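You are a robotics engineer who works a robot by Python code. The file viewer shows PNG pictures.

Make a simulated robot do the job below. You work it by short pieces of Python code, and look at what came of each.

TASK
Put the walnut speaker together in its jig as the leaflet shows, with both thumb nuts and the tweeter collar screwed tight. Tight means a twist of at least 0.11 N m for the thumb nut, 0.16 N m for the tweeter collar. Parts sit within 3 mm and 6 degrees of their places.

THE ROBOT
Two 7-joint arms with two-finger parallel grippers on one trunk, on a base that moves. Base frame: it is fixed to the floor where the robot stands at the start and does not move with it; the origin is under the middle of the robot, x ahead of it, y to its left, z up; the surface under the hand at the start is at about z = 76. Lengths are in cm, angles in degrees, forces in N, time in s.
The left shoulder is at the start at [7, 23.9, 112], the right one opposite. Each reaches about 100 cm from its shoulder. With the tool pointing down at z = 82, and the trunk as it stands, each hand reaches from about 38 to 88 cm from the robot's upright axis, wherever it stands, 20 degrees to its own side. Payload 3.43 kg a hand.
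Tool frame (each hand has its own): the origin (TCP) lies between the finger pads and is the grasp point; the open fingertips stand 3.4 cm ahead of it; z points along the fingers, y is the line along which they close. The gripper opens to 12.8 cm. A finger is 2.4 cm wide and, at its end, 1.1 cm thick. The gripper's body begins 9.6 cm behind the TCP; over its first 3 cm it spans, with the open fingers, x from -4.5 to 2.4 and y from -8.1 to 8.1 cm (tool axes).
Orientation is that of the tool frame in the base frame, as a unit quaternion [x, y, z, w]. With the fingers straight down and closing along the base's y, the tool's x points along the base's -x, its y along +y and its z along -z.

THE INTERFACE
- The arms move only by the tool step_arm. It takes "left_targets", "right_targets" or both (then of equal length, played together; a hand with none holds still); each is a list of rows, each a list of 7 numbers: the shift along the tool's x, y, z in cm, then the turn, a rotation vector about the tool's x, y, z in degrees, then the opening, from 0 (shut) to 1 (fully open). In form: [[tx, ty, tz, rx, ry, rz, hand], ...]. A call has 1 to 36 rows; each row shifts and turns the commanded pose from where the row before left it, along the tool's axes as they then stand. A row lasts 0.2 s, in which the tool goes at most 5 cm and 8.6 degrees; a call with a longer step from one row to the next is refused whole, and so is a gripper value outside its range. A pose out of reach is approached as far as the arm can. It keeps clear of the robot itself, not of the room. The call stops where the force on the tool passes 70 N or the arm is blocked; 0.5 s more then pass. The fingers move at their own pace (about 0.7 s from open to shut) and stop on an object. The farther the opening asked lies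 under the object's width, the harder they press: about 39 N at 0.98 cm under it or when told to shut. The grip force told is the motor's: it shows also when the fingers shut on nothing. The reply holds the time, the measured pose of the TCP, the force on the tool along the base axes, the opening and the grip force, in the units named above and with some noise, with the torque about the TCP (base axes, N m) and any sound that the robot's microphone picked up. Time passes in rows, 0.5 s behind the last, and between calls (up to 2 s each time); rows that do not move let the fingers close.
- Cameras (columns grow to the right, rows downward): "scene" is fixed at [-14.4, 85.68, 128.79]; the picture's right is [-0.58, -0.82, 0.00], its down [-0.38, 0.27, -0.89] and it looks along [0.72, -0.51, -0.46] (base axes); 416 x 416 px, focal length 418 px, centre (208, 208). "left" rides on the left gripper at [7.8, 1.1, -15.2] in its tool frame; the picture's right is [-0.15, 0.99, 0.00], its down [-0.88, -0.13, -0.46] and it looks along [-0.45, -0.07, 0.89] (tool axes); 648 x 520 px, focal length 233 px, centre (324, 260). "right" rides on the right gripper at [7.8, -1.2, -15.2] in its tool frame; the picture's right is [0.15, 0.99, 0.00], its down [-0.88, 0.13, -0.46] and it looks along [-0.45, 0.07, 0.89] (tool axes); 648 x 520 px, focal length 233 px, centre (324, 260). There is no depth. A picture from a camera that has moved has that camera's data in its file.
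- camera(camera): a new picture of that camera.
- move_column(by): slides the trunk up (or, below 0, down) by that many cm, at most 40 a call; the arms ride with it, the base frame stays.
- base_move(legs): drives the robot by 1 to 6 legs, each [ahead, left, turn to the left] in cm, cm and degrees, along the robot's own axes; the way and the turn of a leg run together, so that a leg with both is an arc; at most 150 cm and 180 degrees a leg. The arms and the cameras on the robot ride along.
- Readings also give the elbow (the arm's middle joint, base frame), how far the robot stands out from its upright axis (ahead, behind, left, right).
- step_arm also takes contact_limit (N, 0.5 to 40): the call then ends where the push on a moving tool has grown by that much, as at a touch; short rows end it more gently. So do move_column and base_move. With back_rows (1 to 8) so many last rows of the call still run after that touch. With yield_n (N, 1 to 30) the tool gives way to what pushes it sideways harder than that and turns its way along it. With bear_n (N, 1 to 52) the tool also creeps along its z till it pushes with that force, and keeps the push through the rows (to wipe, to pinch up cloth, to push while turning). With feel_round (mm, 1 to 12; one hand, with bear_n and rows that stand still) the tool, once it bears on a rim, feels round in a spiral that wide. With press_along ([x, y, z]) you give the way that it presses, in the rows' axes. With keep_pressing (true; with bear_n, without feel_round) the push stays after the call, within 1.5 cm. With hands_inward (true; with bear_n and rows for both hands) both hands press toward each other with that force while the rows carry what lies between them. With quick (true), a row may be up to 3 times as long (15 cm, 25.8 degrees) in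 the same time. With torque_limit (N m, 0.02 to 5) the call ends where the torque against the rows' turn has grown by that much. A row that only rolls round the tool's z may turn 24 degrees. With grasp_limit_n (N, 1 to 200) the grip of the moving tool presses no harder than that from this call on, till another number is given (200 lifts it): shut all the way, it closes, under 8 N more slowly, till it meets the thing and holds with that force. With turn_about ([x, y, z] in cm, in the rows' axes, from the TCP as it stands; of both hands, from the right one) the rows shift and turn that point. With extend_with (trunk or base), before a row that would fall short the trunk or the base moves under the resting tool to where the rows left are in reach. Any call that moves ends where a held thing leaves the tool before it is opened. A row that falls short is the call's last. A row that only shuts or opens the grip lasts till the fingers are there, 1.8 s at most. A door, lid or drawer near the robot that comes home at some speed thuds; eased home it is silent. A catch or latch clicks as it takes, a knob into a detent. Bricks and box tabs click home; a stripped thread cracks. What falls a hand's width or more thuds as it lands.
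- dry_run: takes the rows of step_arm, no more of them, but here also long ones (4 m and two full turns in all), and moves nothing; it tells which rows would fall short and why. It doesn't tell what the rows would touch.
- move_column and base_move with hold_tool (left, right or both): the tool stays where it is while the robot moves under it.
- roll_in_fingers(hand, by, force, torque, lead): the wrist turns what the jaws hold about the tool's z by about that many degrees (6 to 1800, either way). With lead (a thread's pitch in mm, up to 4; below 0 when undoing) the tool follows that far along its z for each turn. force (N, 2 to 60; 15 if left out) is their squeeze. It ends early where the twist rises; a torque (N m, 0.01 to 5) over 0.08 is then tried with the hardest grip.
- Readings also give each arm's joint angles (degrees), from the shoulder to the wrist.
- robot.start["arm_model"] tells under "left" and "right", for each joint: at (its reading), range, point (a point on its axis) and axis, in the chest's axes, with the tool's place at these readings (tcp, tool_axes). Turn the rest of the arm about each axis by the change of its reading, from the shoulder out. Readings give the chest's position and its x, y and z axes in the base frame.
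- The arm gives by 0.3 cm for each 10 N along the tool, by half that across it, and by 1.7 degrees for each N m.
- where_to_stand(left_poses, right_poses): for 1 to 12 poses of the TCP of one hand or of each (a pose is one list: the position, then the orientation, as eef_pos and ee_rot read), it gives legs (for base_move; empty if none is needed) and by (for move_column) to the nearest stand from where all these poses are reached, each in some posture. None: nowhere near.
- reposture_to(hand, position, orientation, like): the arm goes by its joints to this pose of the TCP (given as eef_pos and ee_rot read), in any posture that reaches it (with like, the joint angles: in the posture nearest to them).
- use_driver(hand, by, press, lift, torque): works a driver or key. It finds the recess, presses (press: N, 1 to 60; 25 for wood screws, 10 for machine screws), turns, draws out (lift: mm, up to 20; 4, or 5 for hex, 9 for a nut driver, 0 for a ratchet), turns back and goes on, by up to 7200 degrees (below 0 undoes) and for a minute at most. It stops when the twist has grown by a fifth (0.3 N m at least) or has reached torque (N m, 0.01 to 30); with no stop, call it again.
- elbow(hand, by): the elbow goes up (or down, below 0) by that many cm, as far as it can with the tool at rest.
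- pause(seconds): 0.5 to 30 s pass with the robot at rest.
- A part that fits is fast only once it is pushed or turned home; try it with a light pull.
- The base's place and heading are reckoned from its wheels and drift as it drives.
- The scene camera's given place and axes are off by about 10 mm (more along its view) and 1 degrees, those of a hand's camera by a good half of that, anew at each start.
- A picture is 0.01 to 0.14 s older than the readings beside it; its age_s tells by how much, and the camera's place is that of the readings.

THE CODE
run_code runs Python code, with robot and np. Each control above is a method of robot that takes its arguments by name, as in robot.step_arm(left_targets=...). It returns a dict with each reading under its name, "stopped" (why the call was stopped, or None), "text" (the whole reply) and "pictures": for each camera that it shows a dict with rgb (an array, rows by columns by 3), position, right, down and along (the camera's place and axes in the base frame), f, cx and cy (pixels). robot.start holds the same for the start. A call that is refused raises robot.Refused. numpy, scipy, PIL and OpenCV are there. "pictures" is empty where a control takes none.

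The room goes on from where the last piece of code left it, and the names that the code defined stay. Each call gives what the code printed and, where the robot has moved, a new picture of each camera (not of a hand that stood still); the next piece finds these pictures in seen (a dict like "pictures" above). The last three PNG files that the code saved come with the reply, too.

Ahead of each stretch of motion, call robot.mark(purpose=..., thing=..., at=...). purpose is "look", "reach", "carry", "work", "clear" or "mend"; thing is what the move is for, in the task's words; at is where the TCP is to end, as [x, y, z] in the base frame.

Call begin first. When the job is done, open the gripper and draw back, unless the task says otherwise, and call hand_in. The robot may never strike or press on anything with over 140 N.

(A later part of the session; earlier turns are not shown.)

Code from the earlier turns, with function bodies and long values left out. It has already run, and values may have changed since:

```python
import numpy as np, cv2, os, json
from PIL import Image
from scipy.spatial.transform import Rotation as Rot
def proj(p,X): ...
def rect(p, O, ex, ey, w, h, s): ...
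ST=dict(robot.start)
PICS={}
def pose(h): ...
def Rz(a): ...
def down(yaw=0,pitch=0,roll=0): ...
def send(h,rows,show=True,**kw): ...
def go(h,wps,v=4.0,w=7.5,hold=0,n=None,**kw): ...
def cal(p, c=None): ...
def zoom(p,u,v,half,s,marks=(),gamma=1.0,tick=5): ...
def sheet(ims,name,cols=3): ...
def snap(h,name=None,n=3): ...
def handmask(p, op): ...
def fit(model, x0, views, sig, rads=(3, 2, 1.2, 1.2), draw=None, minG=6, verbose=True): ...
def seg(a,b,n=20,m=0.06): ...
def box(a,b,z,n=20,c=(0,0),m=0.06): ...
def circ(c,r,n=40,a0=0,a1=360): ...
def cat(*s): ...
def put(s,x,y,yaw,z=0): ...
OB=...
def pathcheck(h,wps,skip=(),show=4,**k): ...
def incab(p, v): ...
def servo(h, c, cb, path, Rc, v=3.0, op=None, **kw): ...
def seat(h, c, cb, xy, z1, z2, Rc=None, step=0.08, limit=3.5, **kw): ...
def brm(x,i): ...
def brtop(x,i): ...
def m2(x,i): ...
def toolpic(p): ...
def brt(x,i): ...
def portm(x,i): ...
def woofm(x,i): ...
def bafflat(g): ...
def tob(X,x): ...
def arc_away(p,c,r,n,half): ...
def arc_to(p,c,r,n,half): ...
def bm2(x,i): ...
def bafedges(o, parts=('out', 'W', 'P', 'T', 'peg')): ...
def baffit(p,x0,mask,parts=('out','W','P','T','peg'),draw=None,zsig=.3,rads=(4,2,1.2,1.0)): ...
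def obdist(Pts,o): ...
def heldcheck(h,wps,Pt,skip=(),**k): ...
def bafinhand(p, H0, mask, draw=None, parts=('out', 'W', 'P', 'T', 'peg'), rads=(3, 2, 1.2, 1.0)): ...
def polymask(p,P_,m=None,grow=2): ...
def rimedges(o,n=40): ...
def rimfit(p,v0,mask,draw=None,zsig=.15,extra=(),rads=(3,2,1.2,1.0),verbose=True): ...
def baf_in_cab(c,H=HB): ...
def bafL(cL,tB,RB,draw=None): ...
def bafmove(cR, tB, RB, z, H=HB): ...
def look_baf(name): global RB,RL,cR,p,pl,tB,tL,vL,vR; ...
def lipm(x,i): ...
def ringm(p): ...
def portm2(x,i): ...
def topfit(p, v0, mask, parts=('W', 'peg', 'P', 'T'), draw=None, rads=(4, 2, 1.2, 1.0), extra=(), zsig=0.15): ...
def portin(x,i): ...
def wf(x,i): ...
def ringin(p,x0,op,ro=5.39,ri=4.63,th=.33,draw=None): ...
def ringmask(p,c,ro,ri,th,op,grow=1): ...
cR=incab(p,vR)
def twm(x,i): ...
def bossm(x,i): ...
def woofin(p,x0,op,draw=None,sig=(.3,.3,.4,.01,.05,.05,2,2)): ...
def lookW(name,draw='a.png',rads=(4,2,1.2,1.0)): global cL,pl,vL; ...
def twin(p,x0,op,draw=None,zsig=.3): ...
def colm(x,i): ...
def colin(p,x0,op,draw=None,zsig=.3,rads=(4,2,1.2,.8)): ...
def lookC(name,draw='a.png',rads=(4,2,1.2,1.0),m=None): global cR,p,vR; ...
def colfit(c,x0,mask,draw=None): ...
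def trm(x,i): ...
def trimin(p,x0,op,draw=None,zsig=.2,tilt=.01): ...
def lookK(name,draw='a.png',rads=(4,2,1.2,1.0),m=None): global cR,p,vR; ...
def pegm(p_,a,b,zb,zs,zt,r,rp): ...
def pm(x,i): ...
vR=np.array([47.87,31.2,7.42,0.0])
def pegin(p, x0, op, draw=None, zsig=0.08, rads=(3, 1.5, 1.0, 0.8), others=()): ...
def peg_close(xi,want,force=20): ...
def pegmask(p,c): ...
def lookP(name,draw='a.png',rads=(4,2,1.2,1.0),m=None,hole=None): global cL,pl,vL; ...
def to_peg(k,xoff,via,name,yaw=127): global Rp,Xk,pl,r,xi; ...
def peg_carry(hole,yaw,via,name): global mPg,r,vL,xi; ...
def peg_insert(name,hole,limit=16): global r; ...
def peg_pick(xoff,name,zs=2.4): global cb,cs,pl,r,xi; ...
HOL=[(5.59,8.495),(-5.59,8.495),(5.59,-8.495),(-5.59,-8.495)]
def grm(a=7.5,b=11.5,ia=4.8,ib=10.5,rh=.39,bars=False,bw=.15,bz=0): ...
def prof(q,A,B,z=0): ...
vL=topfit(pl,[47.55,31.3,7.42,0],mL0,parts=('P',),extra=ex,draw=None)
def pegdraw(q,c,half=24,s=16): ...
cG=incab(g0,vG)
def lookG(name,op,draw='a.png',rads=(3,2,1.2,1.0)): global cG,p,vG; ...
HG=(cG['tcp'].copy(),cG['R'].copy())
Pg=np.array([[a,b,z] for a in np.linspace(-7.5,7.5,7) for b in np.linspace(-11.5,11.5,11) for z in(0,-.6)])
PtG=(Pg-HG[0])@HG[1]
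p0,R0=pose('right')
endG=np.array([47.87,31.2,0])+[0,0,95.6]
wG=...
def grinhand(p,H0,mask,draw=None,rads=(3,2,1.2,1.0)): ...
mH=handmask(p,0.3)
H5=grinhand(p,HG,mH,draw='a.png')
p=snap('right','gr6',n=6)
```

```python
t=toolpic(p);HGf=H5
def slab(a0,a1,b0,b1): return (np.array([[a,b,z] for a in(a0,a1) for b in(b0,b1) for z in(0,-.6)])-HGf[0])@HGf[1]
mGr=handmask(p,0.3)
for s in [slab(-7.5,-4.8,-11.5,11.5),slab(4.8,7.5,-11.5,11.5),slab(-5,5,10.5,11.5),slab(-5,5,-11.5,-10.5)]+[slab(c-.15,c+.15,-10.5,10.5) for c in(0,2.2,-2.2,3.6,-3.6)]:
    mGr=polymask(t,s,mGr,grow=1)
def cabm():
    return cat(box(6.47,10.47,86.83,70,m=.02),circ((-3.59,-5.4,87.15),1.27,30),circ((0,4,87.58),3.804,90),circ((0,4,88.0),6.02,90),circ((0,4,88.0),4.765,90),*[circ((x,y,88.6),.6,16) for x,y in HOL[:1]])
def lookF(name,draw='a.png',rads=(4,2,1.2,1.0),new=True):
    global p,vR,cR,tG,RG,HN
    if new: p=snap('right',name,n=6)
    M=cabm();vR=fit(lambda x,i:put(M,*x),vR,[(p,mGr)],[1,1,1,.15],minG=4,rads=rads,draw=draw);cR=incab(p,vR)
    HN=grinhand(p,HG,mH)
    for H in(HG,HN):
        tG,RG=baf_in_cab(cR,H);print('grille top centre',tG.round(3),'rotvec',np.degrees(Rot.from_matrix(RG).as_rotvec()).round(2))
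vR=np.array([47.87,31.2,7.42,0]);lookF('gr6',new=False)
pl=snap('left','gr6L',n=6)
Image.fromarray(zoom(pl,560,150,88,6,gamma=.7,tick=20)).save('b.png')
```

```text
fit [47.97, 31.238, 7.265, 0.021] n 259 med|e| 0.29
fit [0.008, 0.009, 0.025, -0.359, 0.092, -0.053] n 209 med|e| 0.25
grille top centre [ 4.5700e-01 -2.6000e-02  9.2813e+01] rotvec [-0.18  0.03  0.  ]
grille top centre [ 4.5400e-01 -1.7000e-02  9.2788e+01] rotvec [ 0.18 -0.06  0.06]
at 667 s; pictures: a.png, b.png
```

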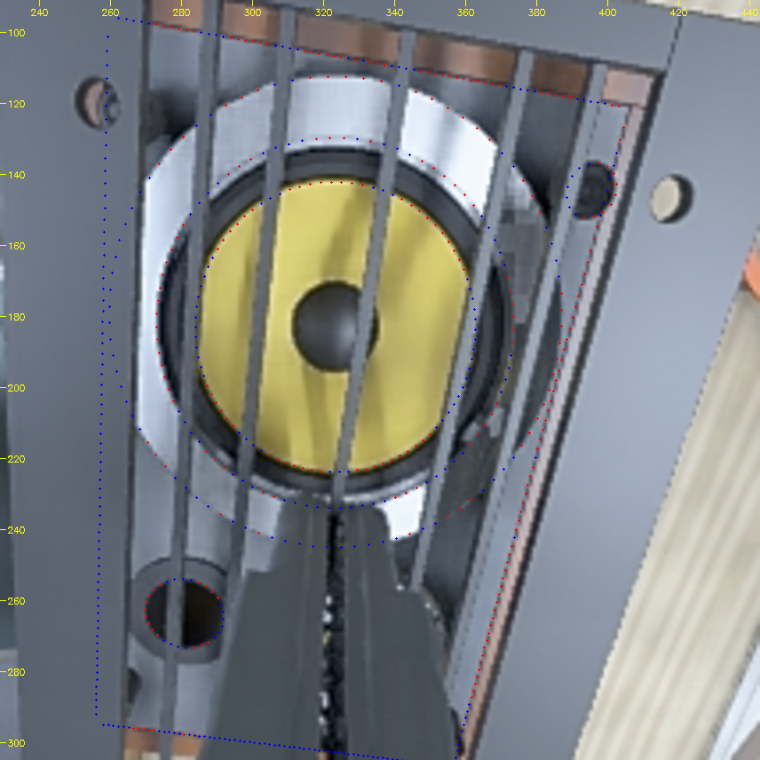

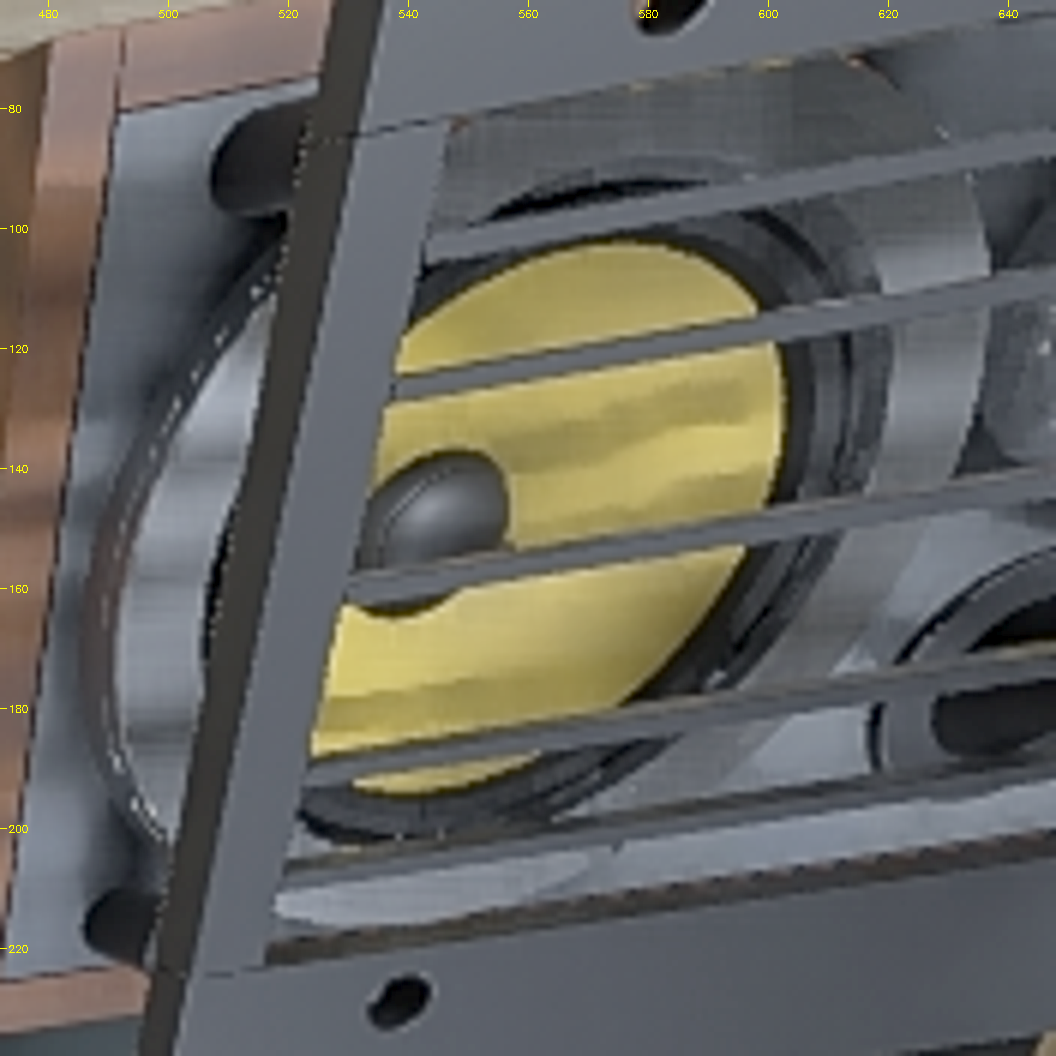

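```python
cbG=HG[1].T@(-HG[0])   # grille top centre in the tool frame
def cabm():
    return cat(box(6.47,10.47,86.83,70,m=.02),circ((-3.59,-5.4,87.15),1.27,30),circ((0,4,87.58),3.804,90),circ((0,4,88.0),6.02,90))
r=servo('right',cR,cbG,[(0.12,-0.005,91.4),(0.04,0,90.3)],cR['R'],v=1.0)
lookF('gr7')
def holeview(name='b.png'):
    ims=[]
    for c in HOL[1],HOL[0],HOL[3],HOL[2]:
        uv=proj(cR,np.array([[*c,tG[2]]]))[0];half=11;s=22;im=zoom(cR,*uv,half,s,gamma=.55);x0_,y0_=int(round(uv[0]-half)),int(round(uv[1]-half))
        for z,r_,col in((88.6,.6,(0,255,0)),(89.15,.3,(255,255,0))):
            for a in proj(cR,circ((*c,z),r_,24)[0]): cv2.circle(im,(int((a[0]-x0_)*s),int((a[1]-y0_)*s)),1,col,-1)
        ims.append(im)
    sheet(ims,name,2)
holeview()
pl=snap('left','gr7L',n=6)
Image.fromarray(zoom(pl,540,150,88,6,gamma=.6,tick=20)).save('c.png')
```

```text
t 668.1 stopped: None
  right [47.68, 31.28, 93.16] yaw -82.8 z [-0.001 -0.002 -1.   ] F [-0.2, -0.4, -0.6] T [-0.01, -0.02, -0.01] open 0.22 grip 38.7 q [91.3, -0.6, -84.5, 92.9, -88.6, 95.3, 18.4]
fit [47.813, 31.161, 7.333, 0.009] n 140 med|e| 0.21
fit [0.01, 0.018, 0.024, -0.385, 0.086, -0.091] n 222 med|e| 0.23
grille top centre [-0.0000e+00 -2.8000e-02  9.0282e+01] rotvec [-0.16  0.04 -0.12]
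grille top centre [-6.0000e-03 -2.6000e-02  9.0258e+01] rotvec [ 0.23 -0.05 -0.03]
at 668 s; pictures: scene, right, a.png, b.png, c.png
```

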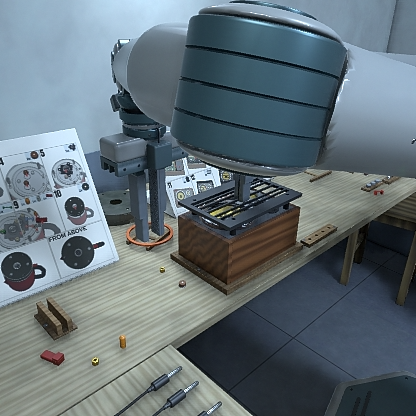

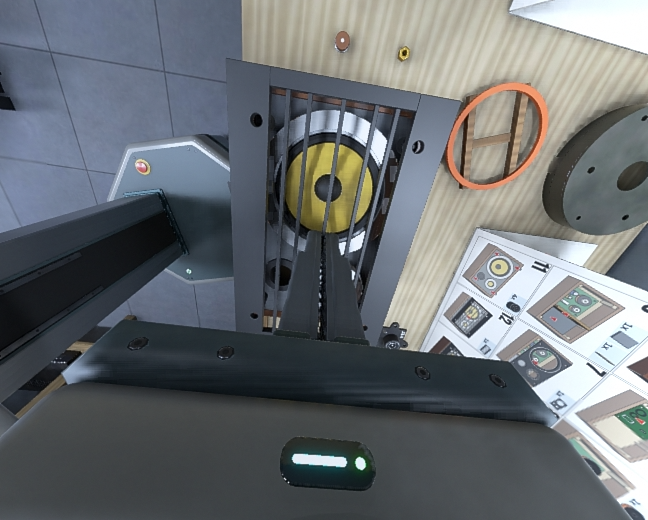

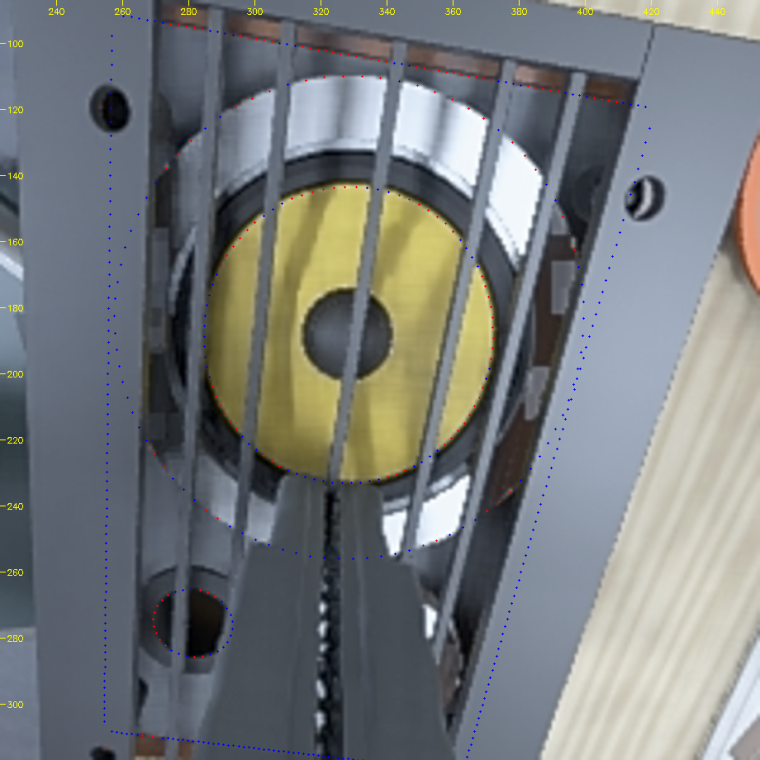

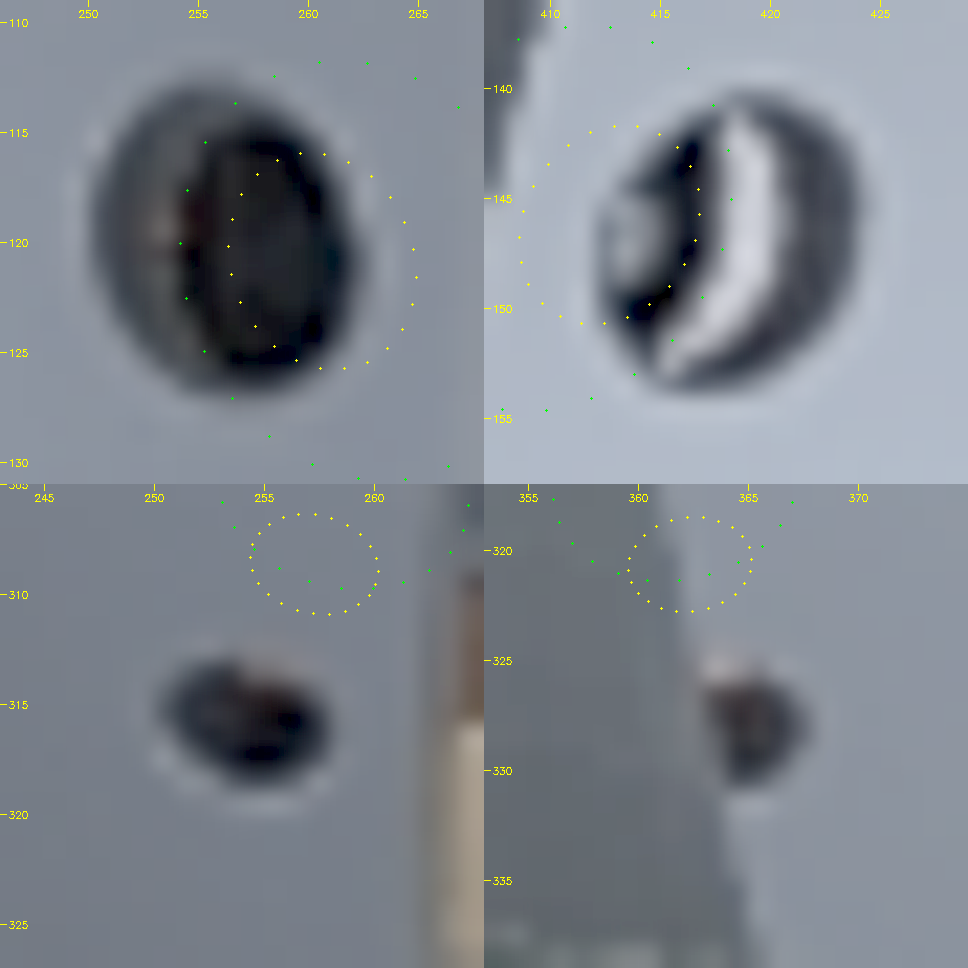

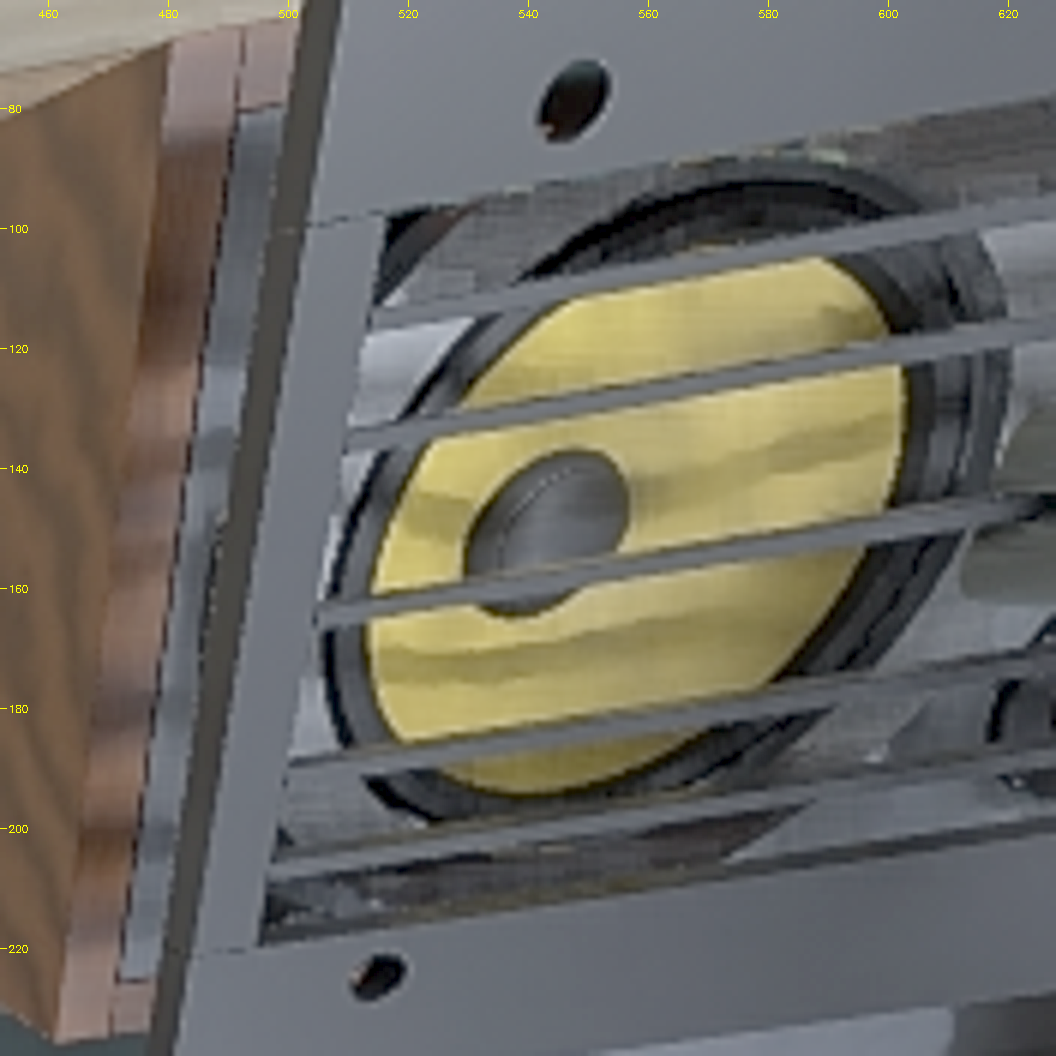

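```python
r=seat('right',cR,cbG,(0.0,-0.008),90.0,88.3,Rc=cR['R'],step=.1,limit=16)
lookF('gr8');holeview()
pl=snap('left','gr8L',n=6)
Image.fromarray(zoom(pl,540,150,88,6,gamma=.6,tick=20)).save('c.png')
```

```text
t 671.9 stopped: stopped in row 16 (right hand): the force on the tool changed by as much as was asked; the commanded pose now lies on the row's line, as far along as the tool got
  right [47.7, 31.42, 92.39] yaw -82.8 z [-0.003 -0.    -1.   ] F [0.2, -2.5, 0.2] T [0.08, 0.0, 0.01] open 0.22 grip 39.0 q [90.7, -0.6, -85.0, 92.9, -89.3, 94.8, 18.4]
['heard: snap']
fit [47.719, 31.238, 7.066, -0.038] n 121 med|e| 0.23
fit [0.02, 0.023, 0.023, -0.454, 0.263, -0.094] n 221 med|e| 0.22
grille top centre [ 1.9000e-02 -1.0000e-02  8.9409e+01] rotvec [0.04 0.14 0.1 ]
grille top centre [ 1.2000e-02 -1.0000e-02  8.9387e+01] rotvec [ 0.49 -0.12  0.19]
at 672 s; pictures: scene, right, a.png, b.png, c.png
```

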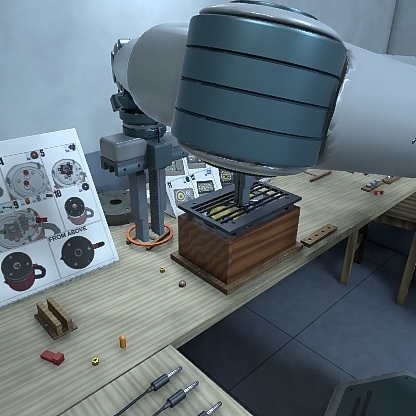

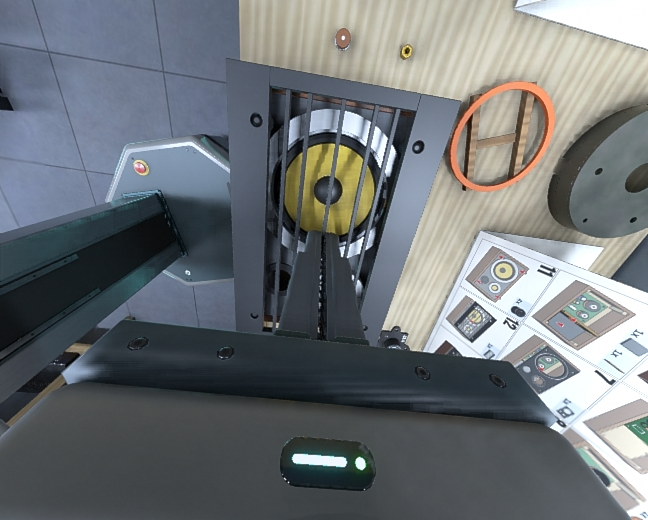

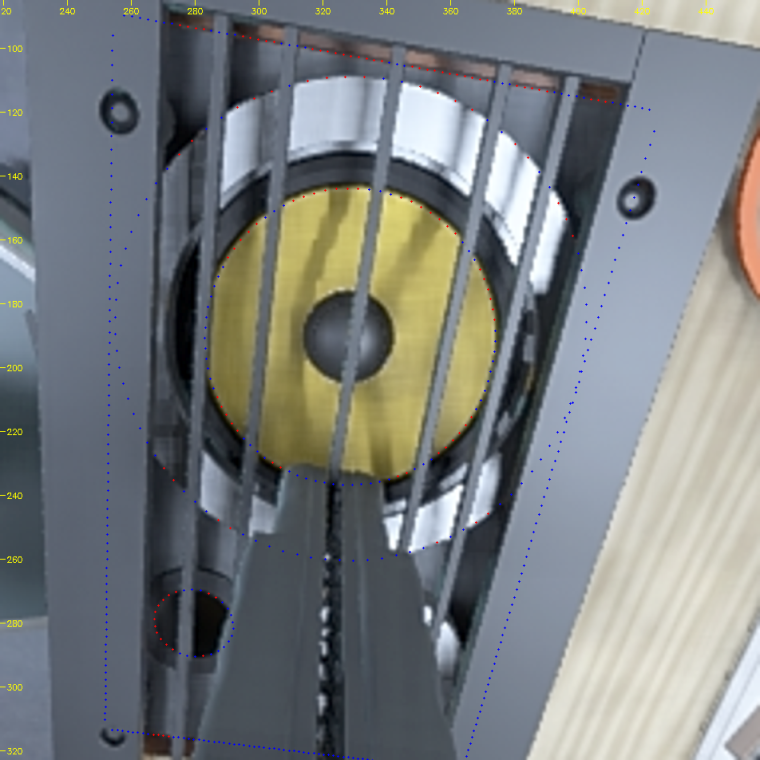

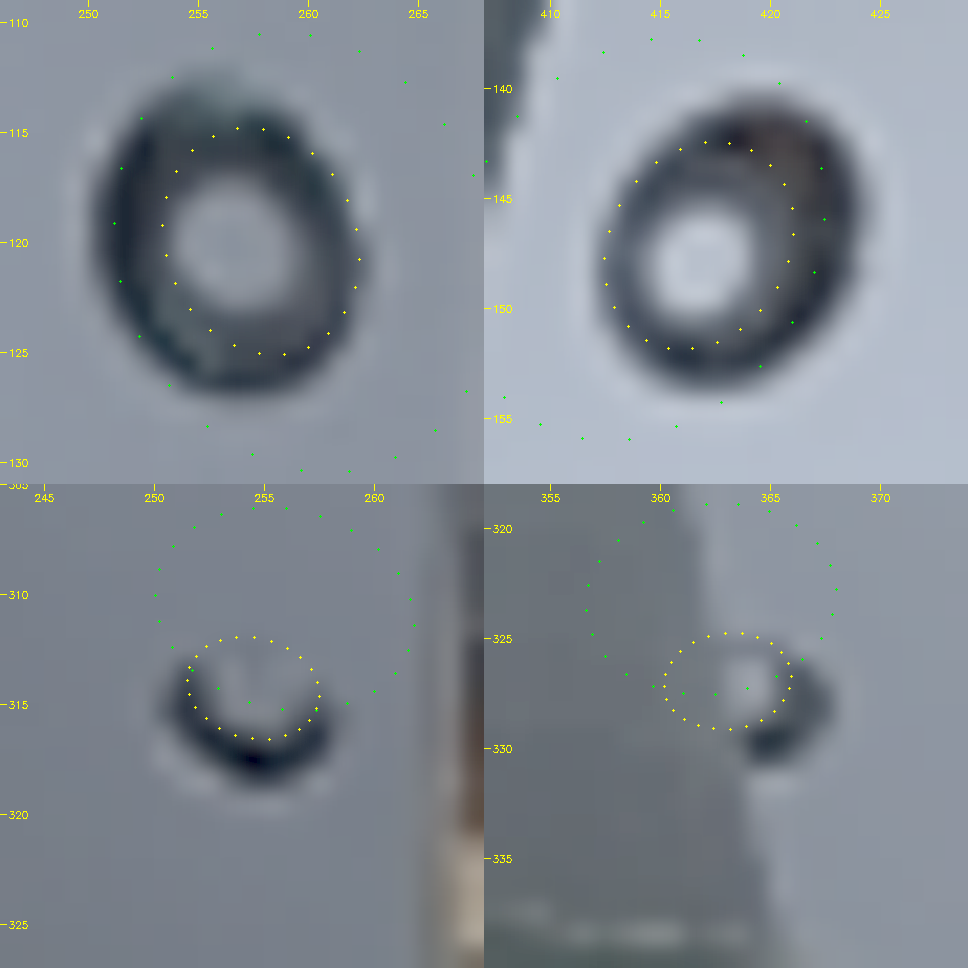

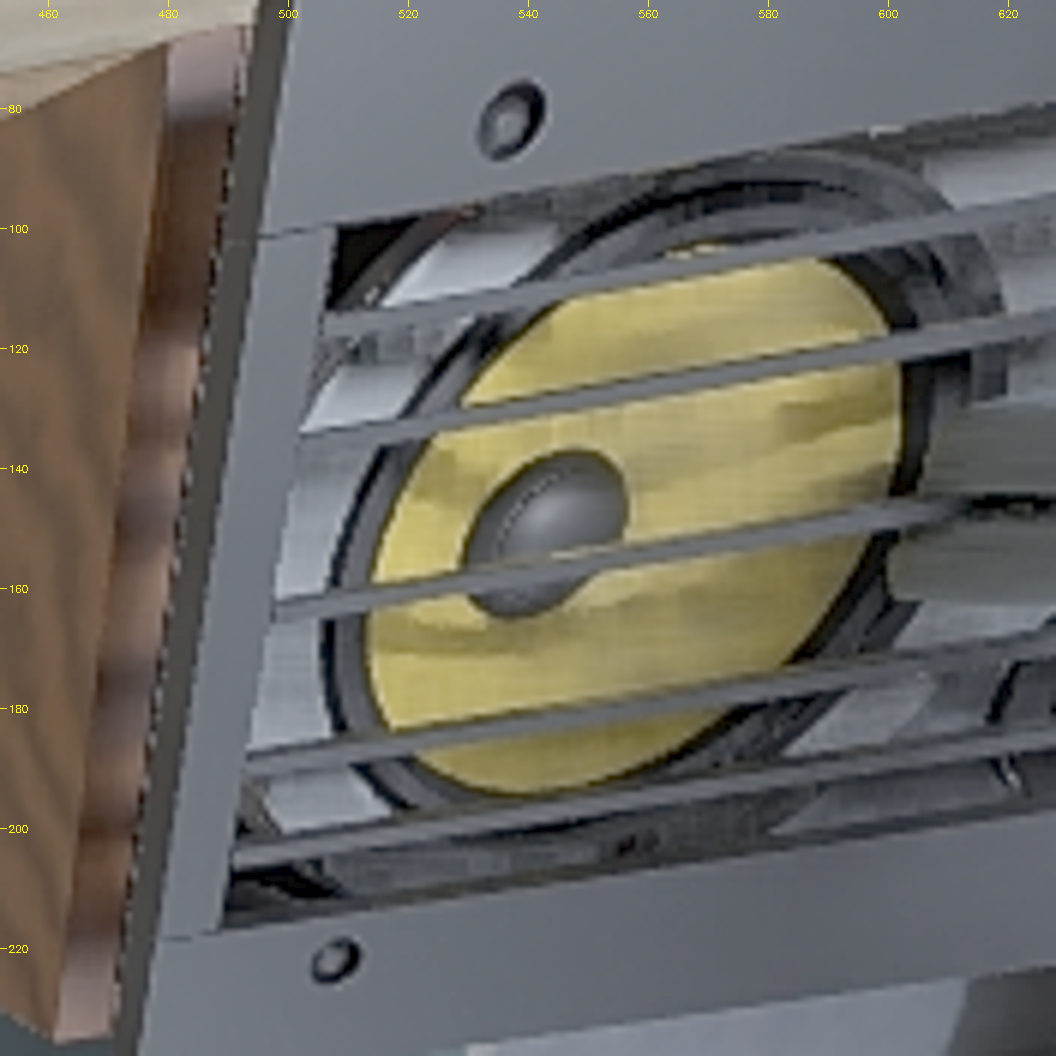

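```python
p0,R0=pose('right')
OB['grille']=(np.array([47.8,31.25,89.0]),Rz(7.45),np.array([7.5,11.5,.4]))
wr=[(p0+[0,0,3.0],R0,1.1),(p0+[0.3,-7,7],down(-98),2.5),((49,3,101),down(-155),6.0)]
pathcheck('right',wr)
robot.mark(purpose='clear',thing='grille',at=[49,3,101])
r=send('right',[[0,0,0,0,0,0,1.1/12.8]])
r=go('right',wr)
print([l for l in r['text'].split('\n') if 'heard' in l])
p=snap('right','end_R',n=6);pl=snap('left','end_L',n=6);sc=snap('scene','end_S',n=8)
Image.fromarray(zoom(sc,240,230,80,7,gamma=.7,tick=20)).save('a.png')
uv=proj(p,np.array([[47.8,31.25,87]]))[0];print(uv)
Image.fromarray(zoom(p,max(uv[0],110),uv[1],110,5,gamma=.7,tick=20)).save('b.png')
```

```text
12 rows; ik 0 [117.  37. -99. 131. -68.  82.  88.] every row is in reach
    ((1.0, 'fing', 'grille'), 0, [48.0, 31.0, 94.0])
    ((3.3, 'fing', 'grille'), 1, [48.0, 31.0, 96.0])
    ((5.7, 'fing', 'grille'), 2, [48.0, 27.0, 98.0])
    ((6.6, 'fing', 'grille'), 3, [48.0, 23.0, 99.0])
t 672.5 stopped: None
  right [47.75, 31.5, 92.31] yaw -82.8 z [-0.003 -0.    -1.   ] F [-0.1, -0.2, 0.3] T [0.02, -0.02, -0.03] open 1.12 grip 0.0 q [90.6, -0.7, -85.0, 92.8, -89.2, 94.8, 18.3]
t 675.7 stopped: None
  right [49.02, 2.89, 101.14] yaw -154.9 z [ 0.    -0.002 -1.   ] F [-0.2, 0.9, 0.7] T [0.05, -0.02, -0.02] open 6.02 grip 0.1 q [100.2, 36.3, -78.5, 132.0, -72.4, 97.3, 94.7]
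[]
[73.29835522 63.09804324]
at 676 s; pictures: scene, right, a.png, b.png
```

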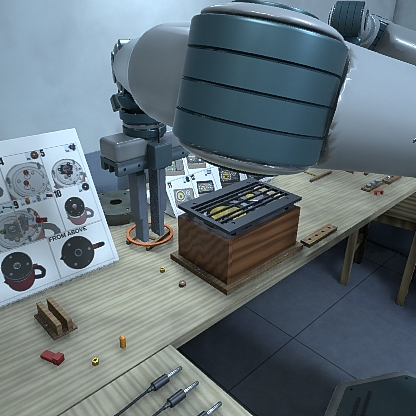

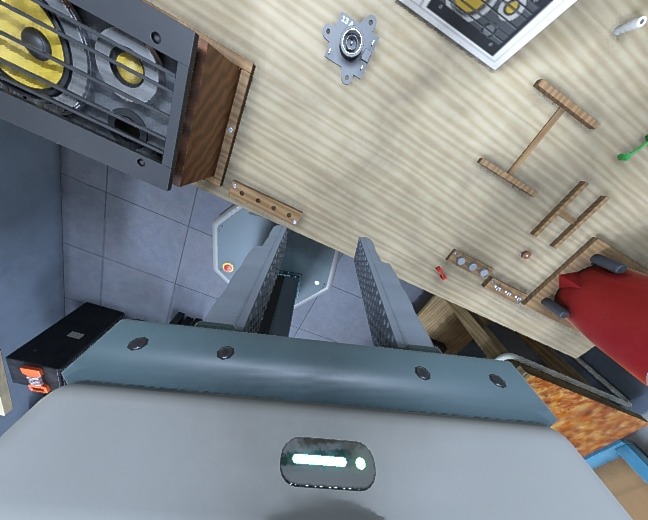

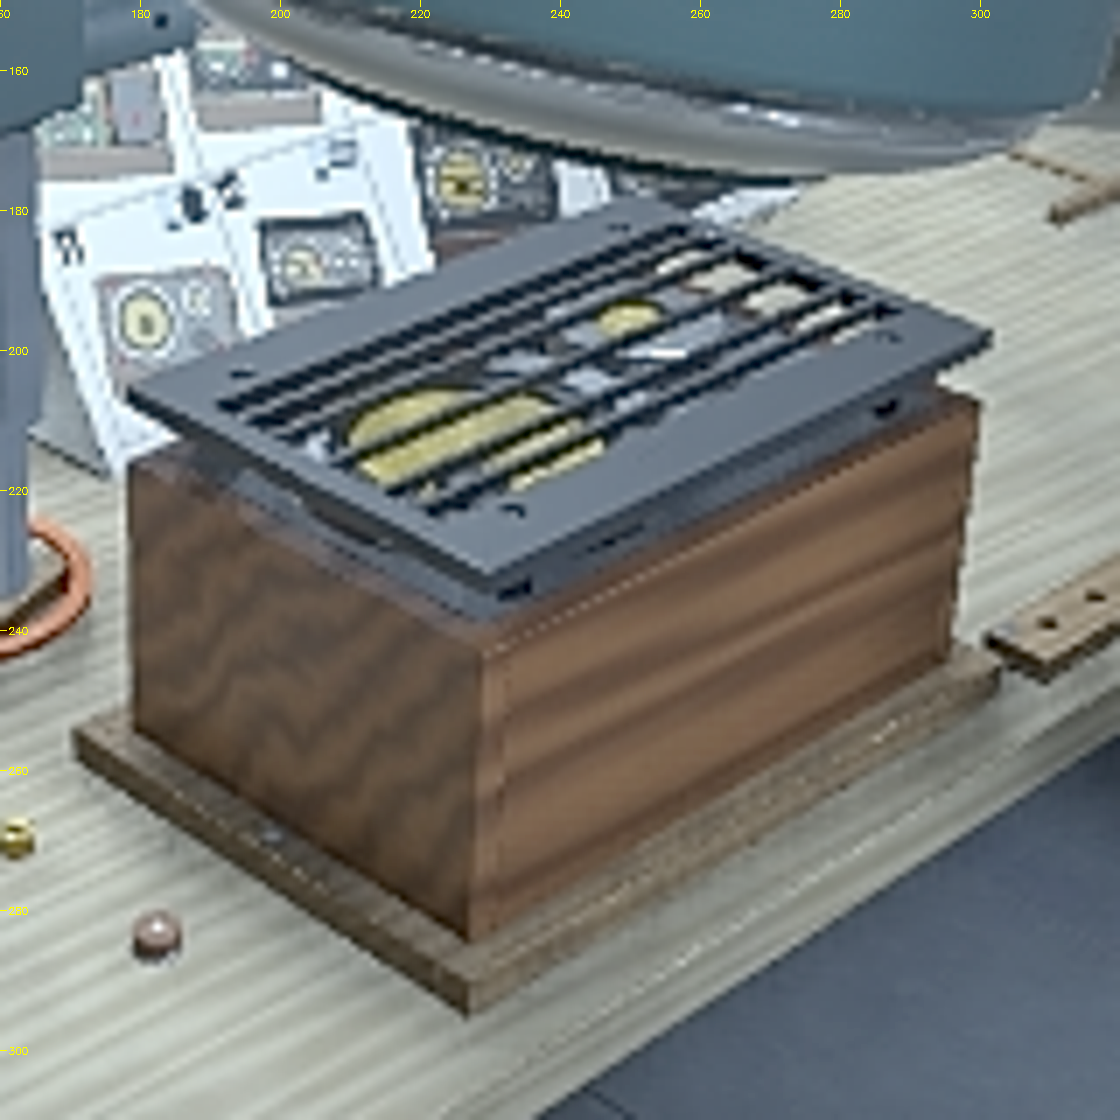

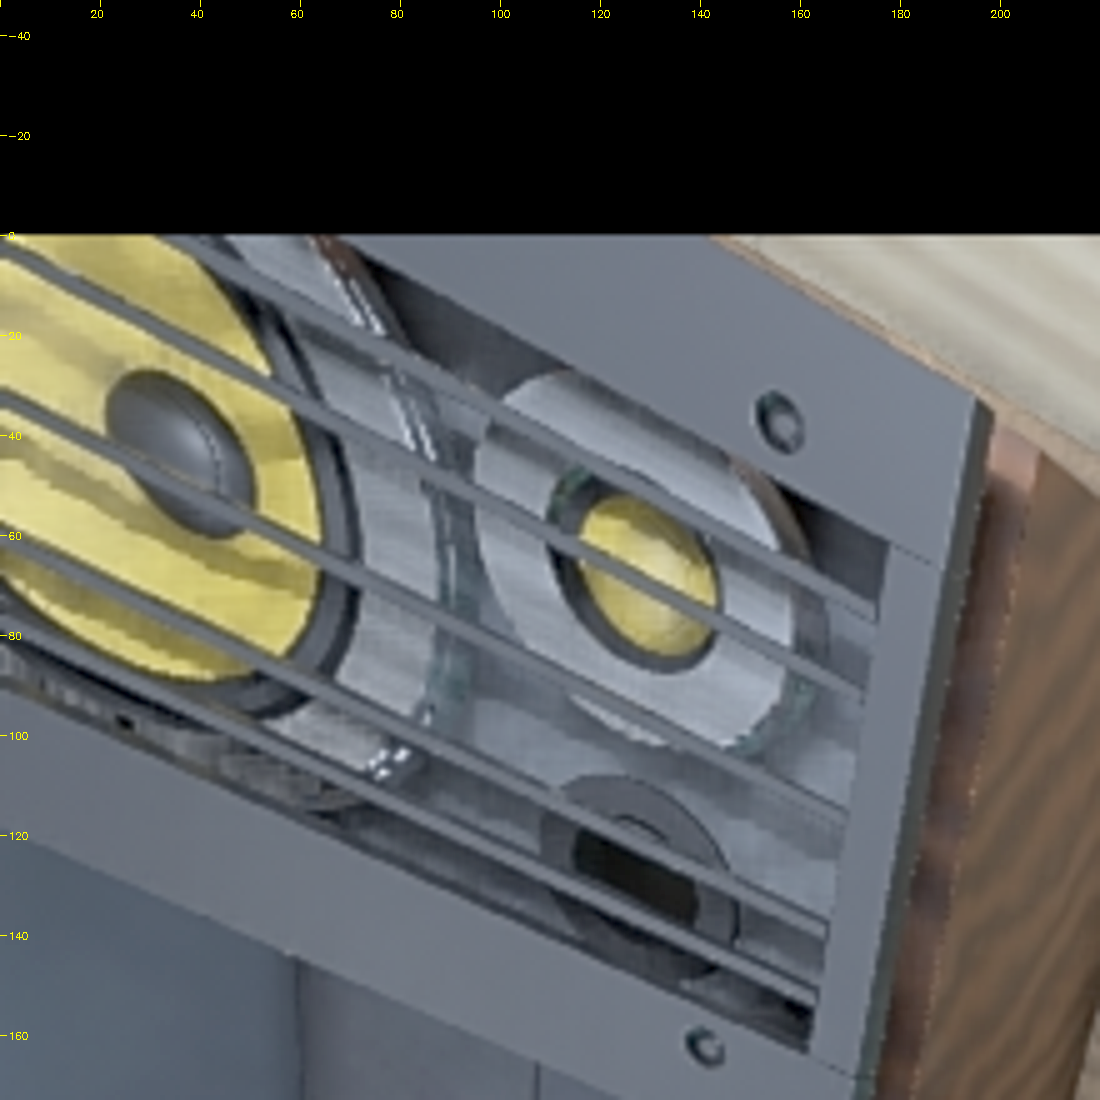

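```python
def grfit(pic,op,v0,end):
    m=handmask(pic,op)
    def M(x,i):
        L=[grm(),seg((-7.5,end*11.5,-x[4]),(7.5,end*11.5,-x[4]),60)]
        return put(cat(*L),*x[:4])
    return fit(M,[*v0,.8],[(pic,m)],[1,1,2,.5,.3],minG=4,rads=(3,2,1.2,1.0))
xl=grfit(pl,2.0,[47.6,31.23,7.2,89.4],1)
print('left cab fit',vL)
s0=robot.start['pictures']['scene']['rgb']
Image.fromarray(np.hstack([cv2.resize(s0,None,fx=2,fy=2,interpolation=cv2.INTER_CUBIC),cv2.resize(sc['rgb'],None,fx=2,fy=2,interpolation=cv2.INTER_CUBIC)])).save('a.png')
# the best earlier view of the leaflet
c,Rl,hs=OB['sleaf'];best=[]
for k,q in PICS.items():
    if 'hand' not in q: continue
    try:
        C=np.array([c+Rl@[a*hs[0],b*hs[1],0] for a in(-1,1) for b in(-1,1)]);d=(C-q['position'])@q['along']
        if d.min()<3: continue
        uv=proj(q,C)
        if uv[:,0].min()>-20 and uv[:,0].max()<668 and uv[:,1].min()>-20 and uv[:,1].max()<340: best.append((cv2.contourArea(cv2.convexHull(uv.astype(np.float32))),k))
    except Exception as e: pass
print(sorted(best)[::-1][:5])
if best:
    q=cal(PICS[sorted(best)[-1][1]]);im=rect(q,c+Rl@[hs[0],hs[1],0],-Rl[:,1],-Rl[:,0],2*hs[1],2*hs[0],28);Image.fromarray(im).save('b.png')
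```

```text
fit [47.641, 31.385, 7.249, 89.352, 0.926] n 221 med|e| 0.17
left cab fit [4.75981306e+01 3.12343850e+01 7.19014103e+00 1.65256001e-04]
[]
at 676 s; pictures: a.png
```

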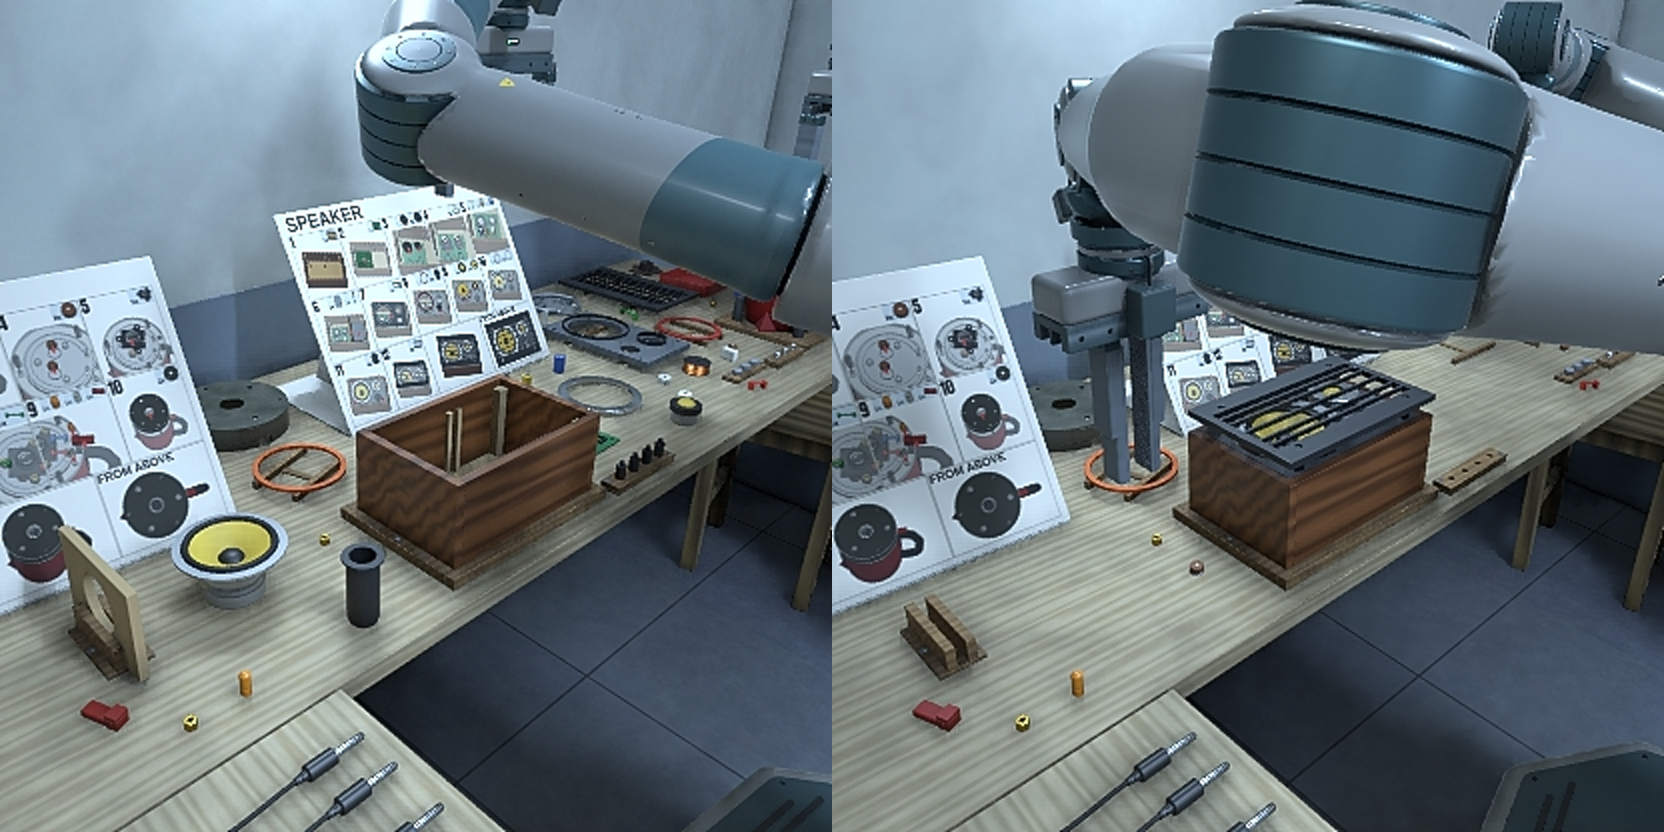

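Request:
hand_in()

```text
Handed in.
```

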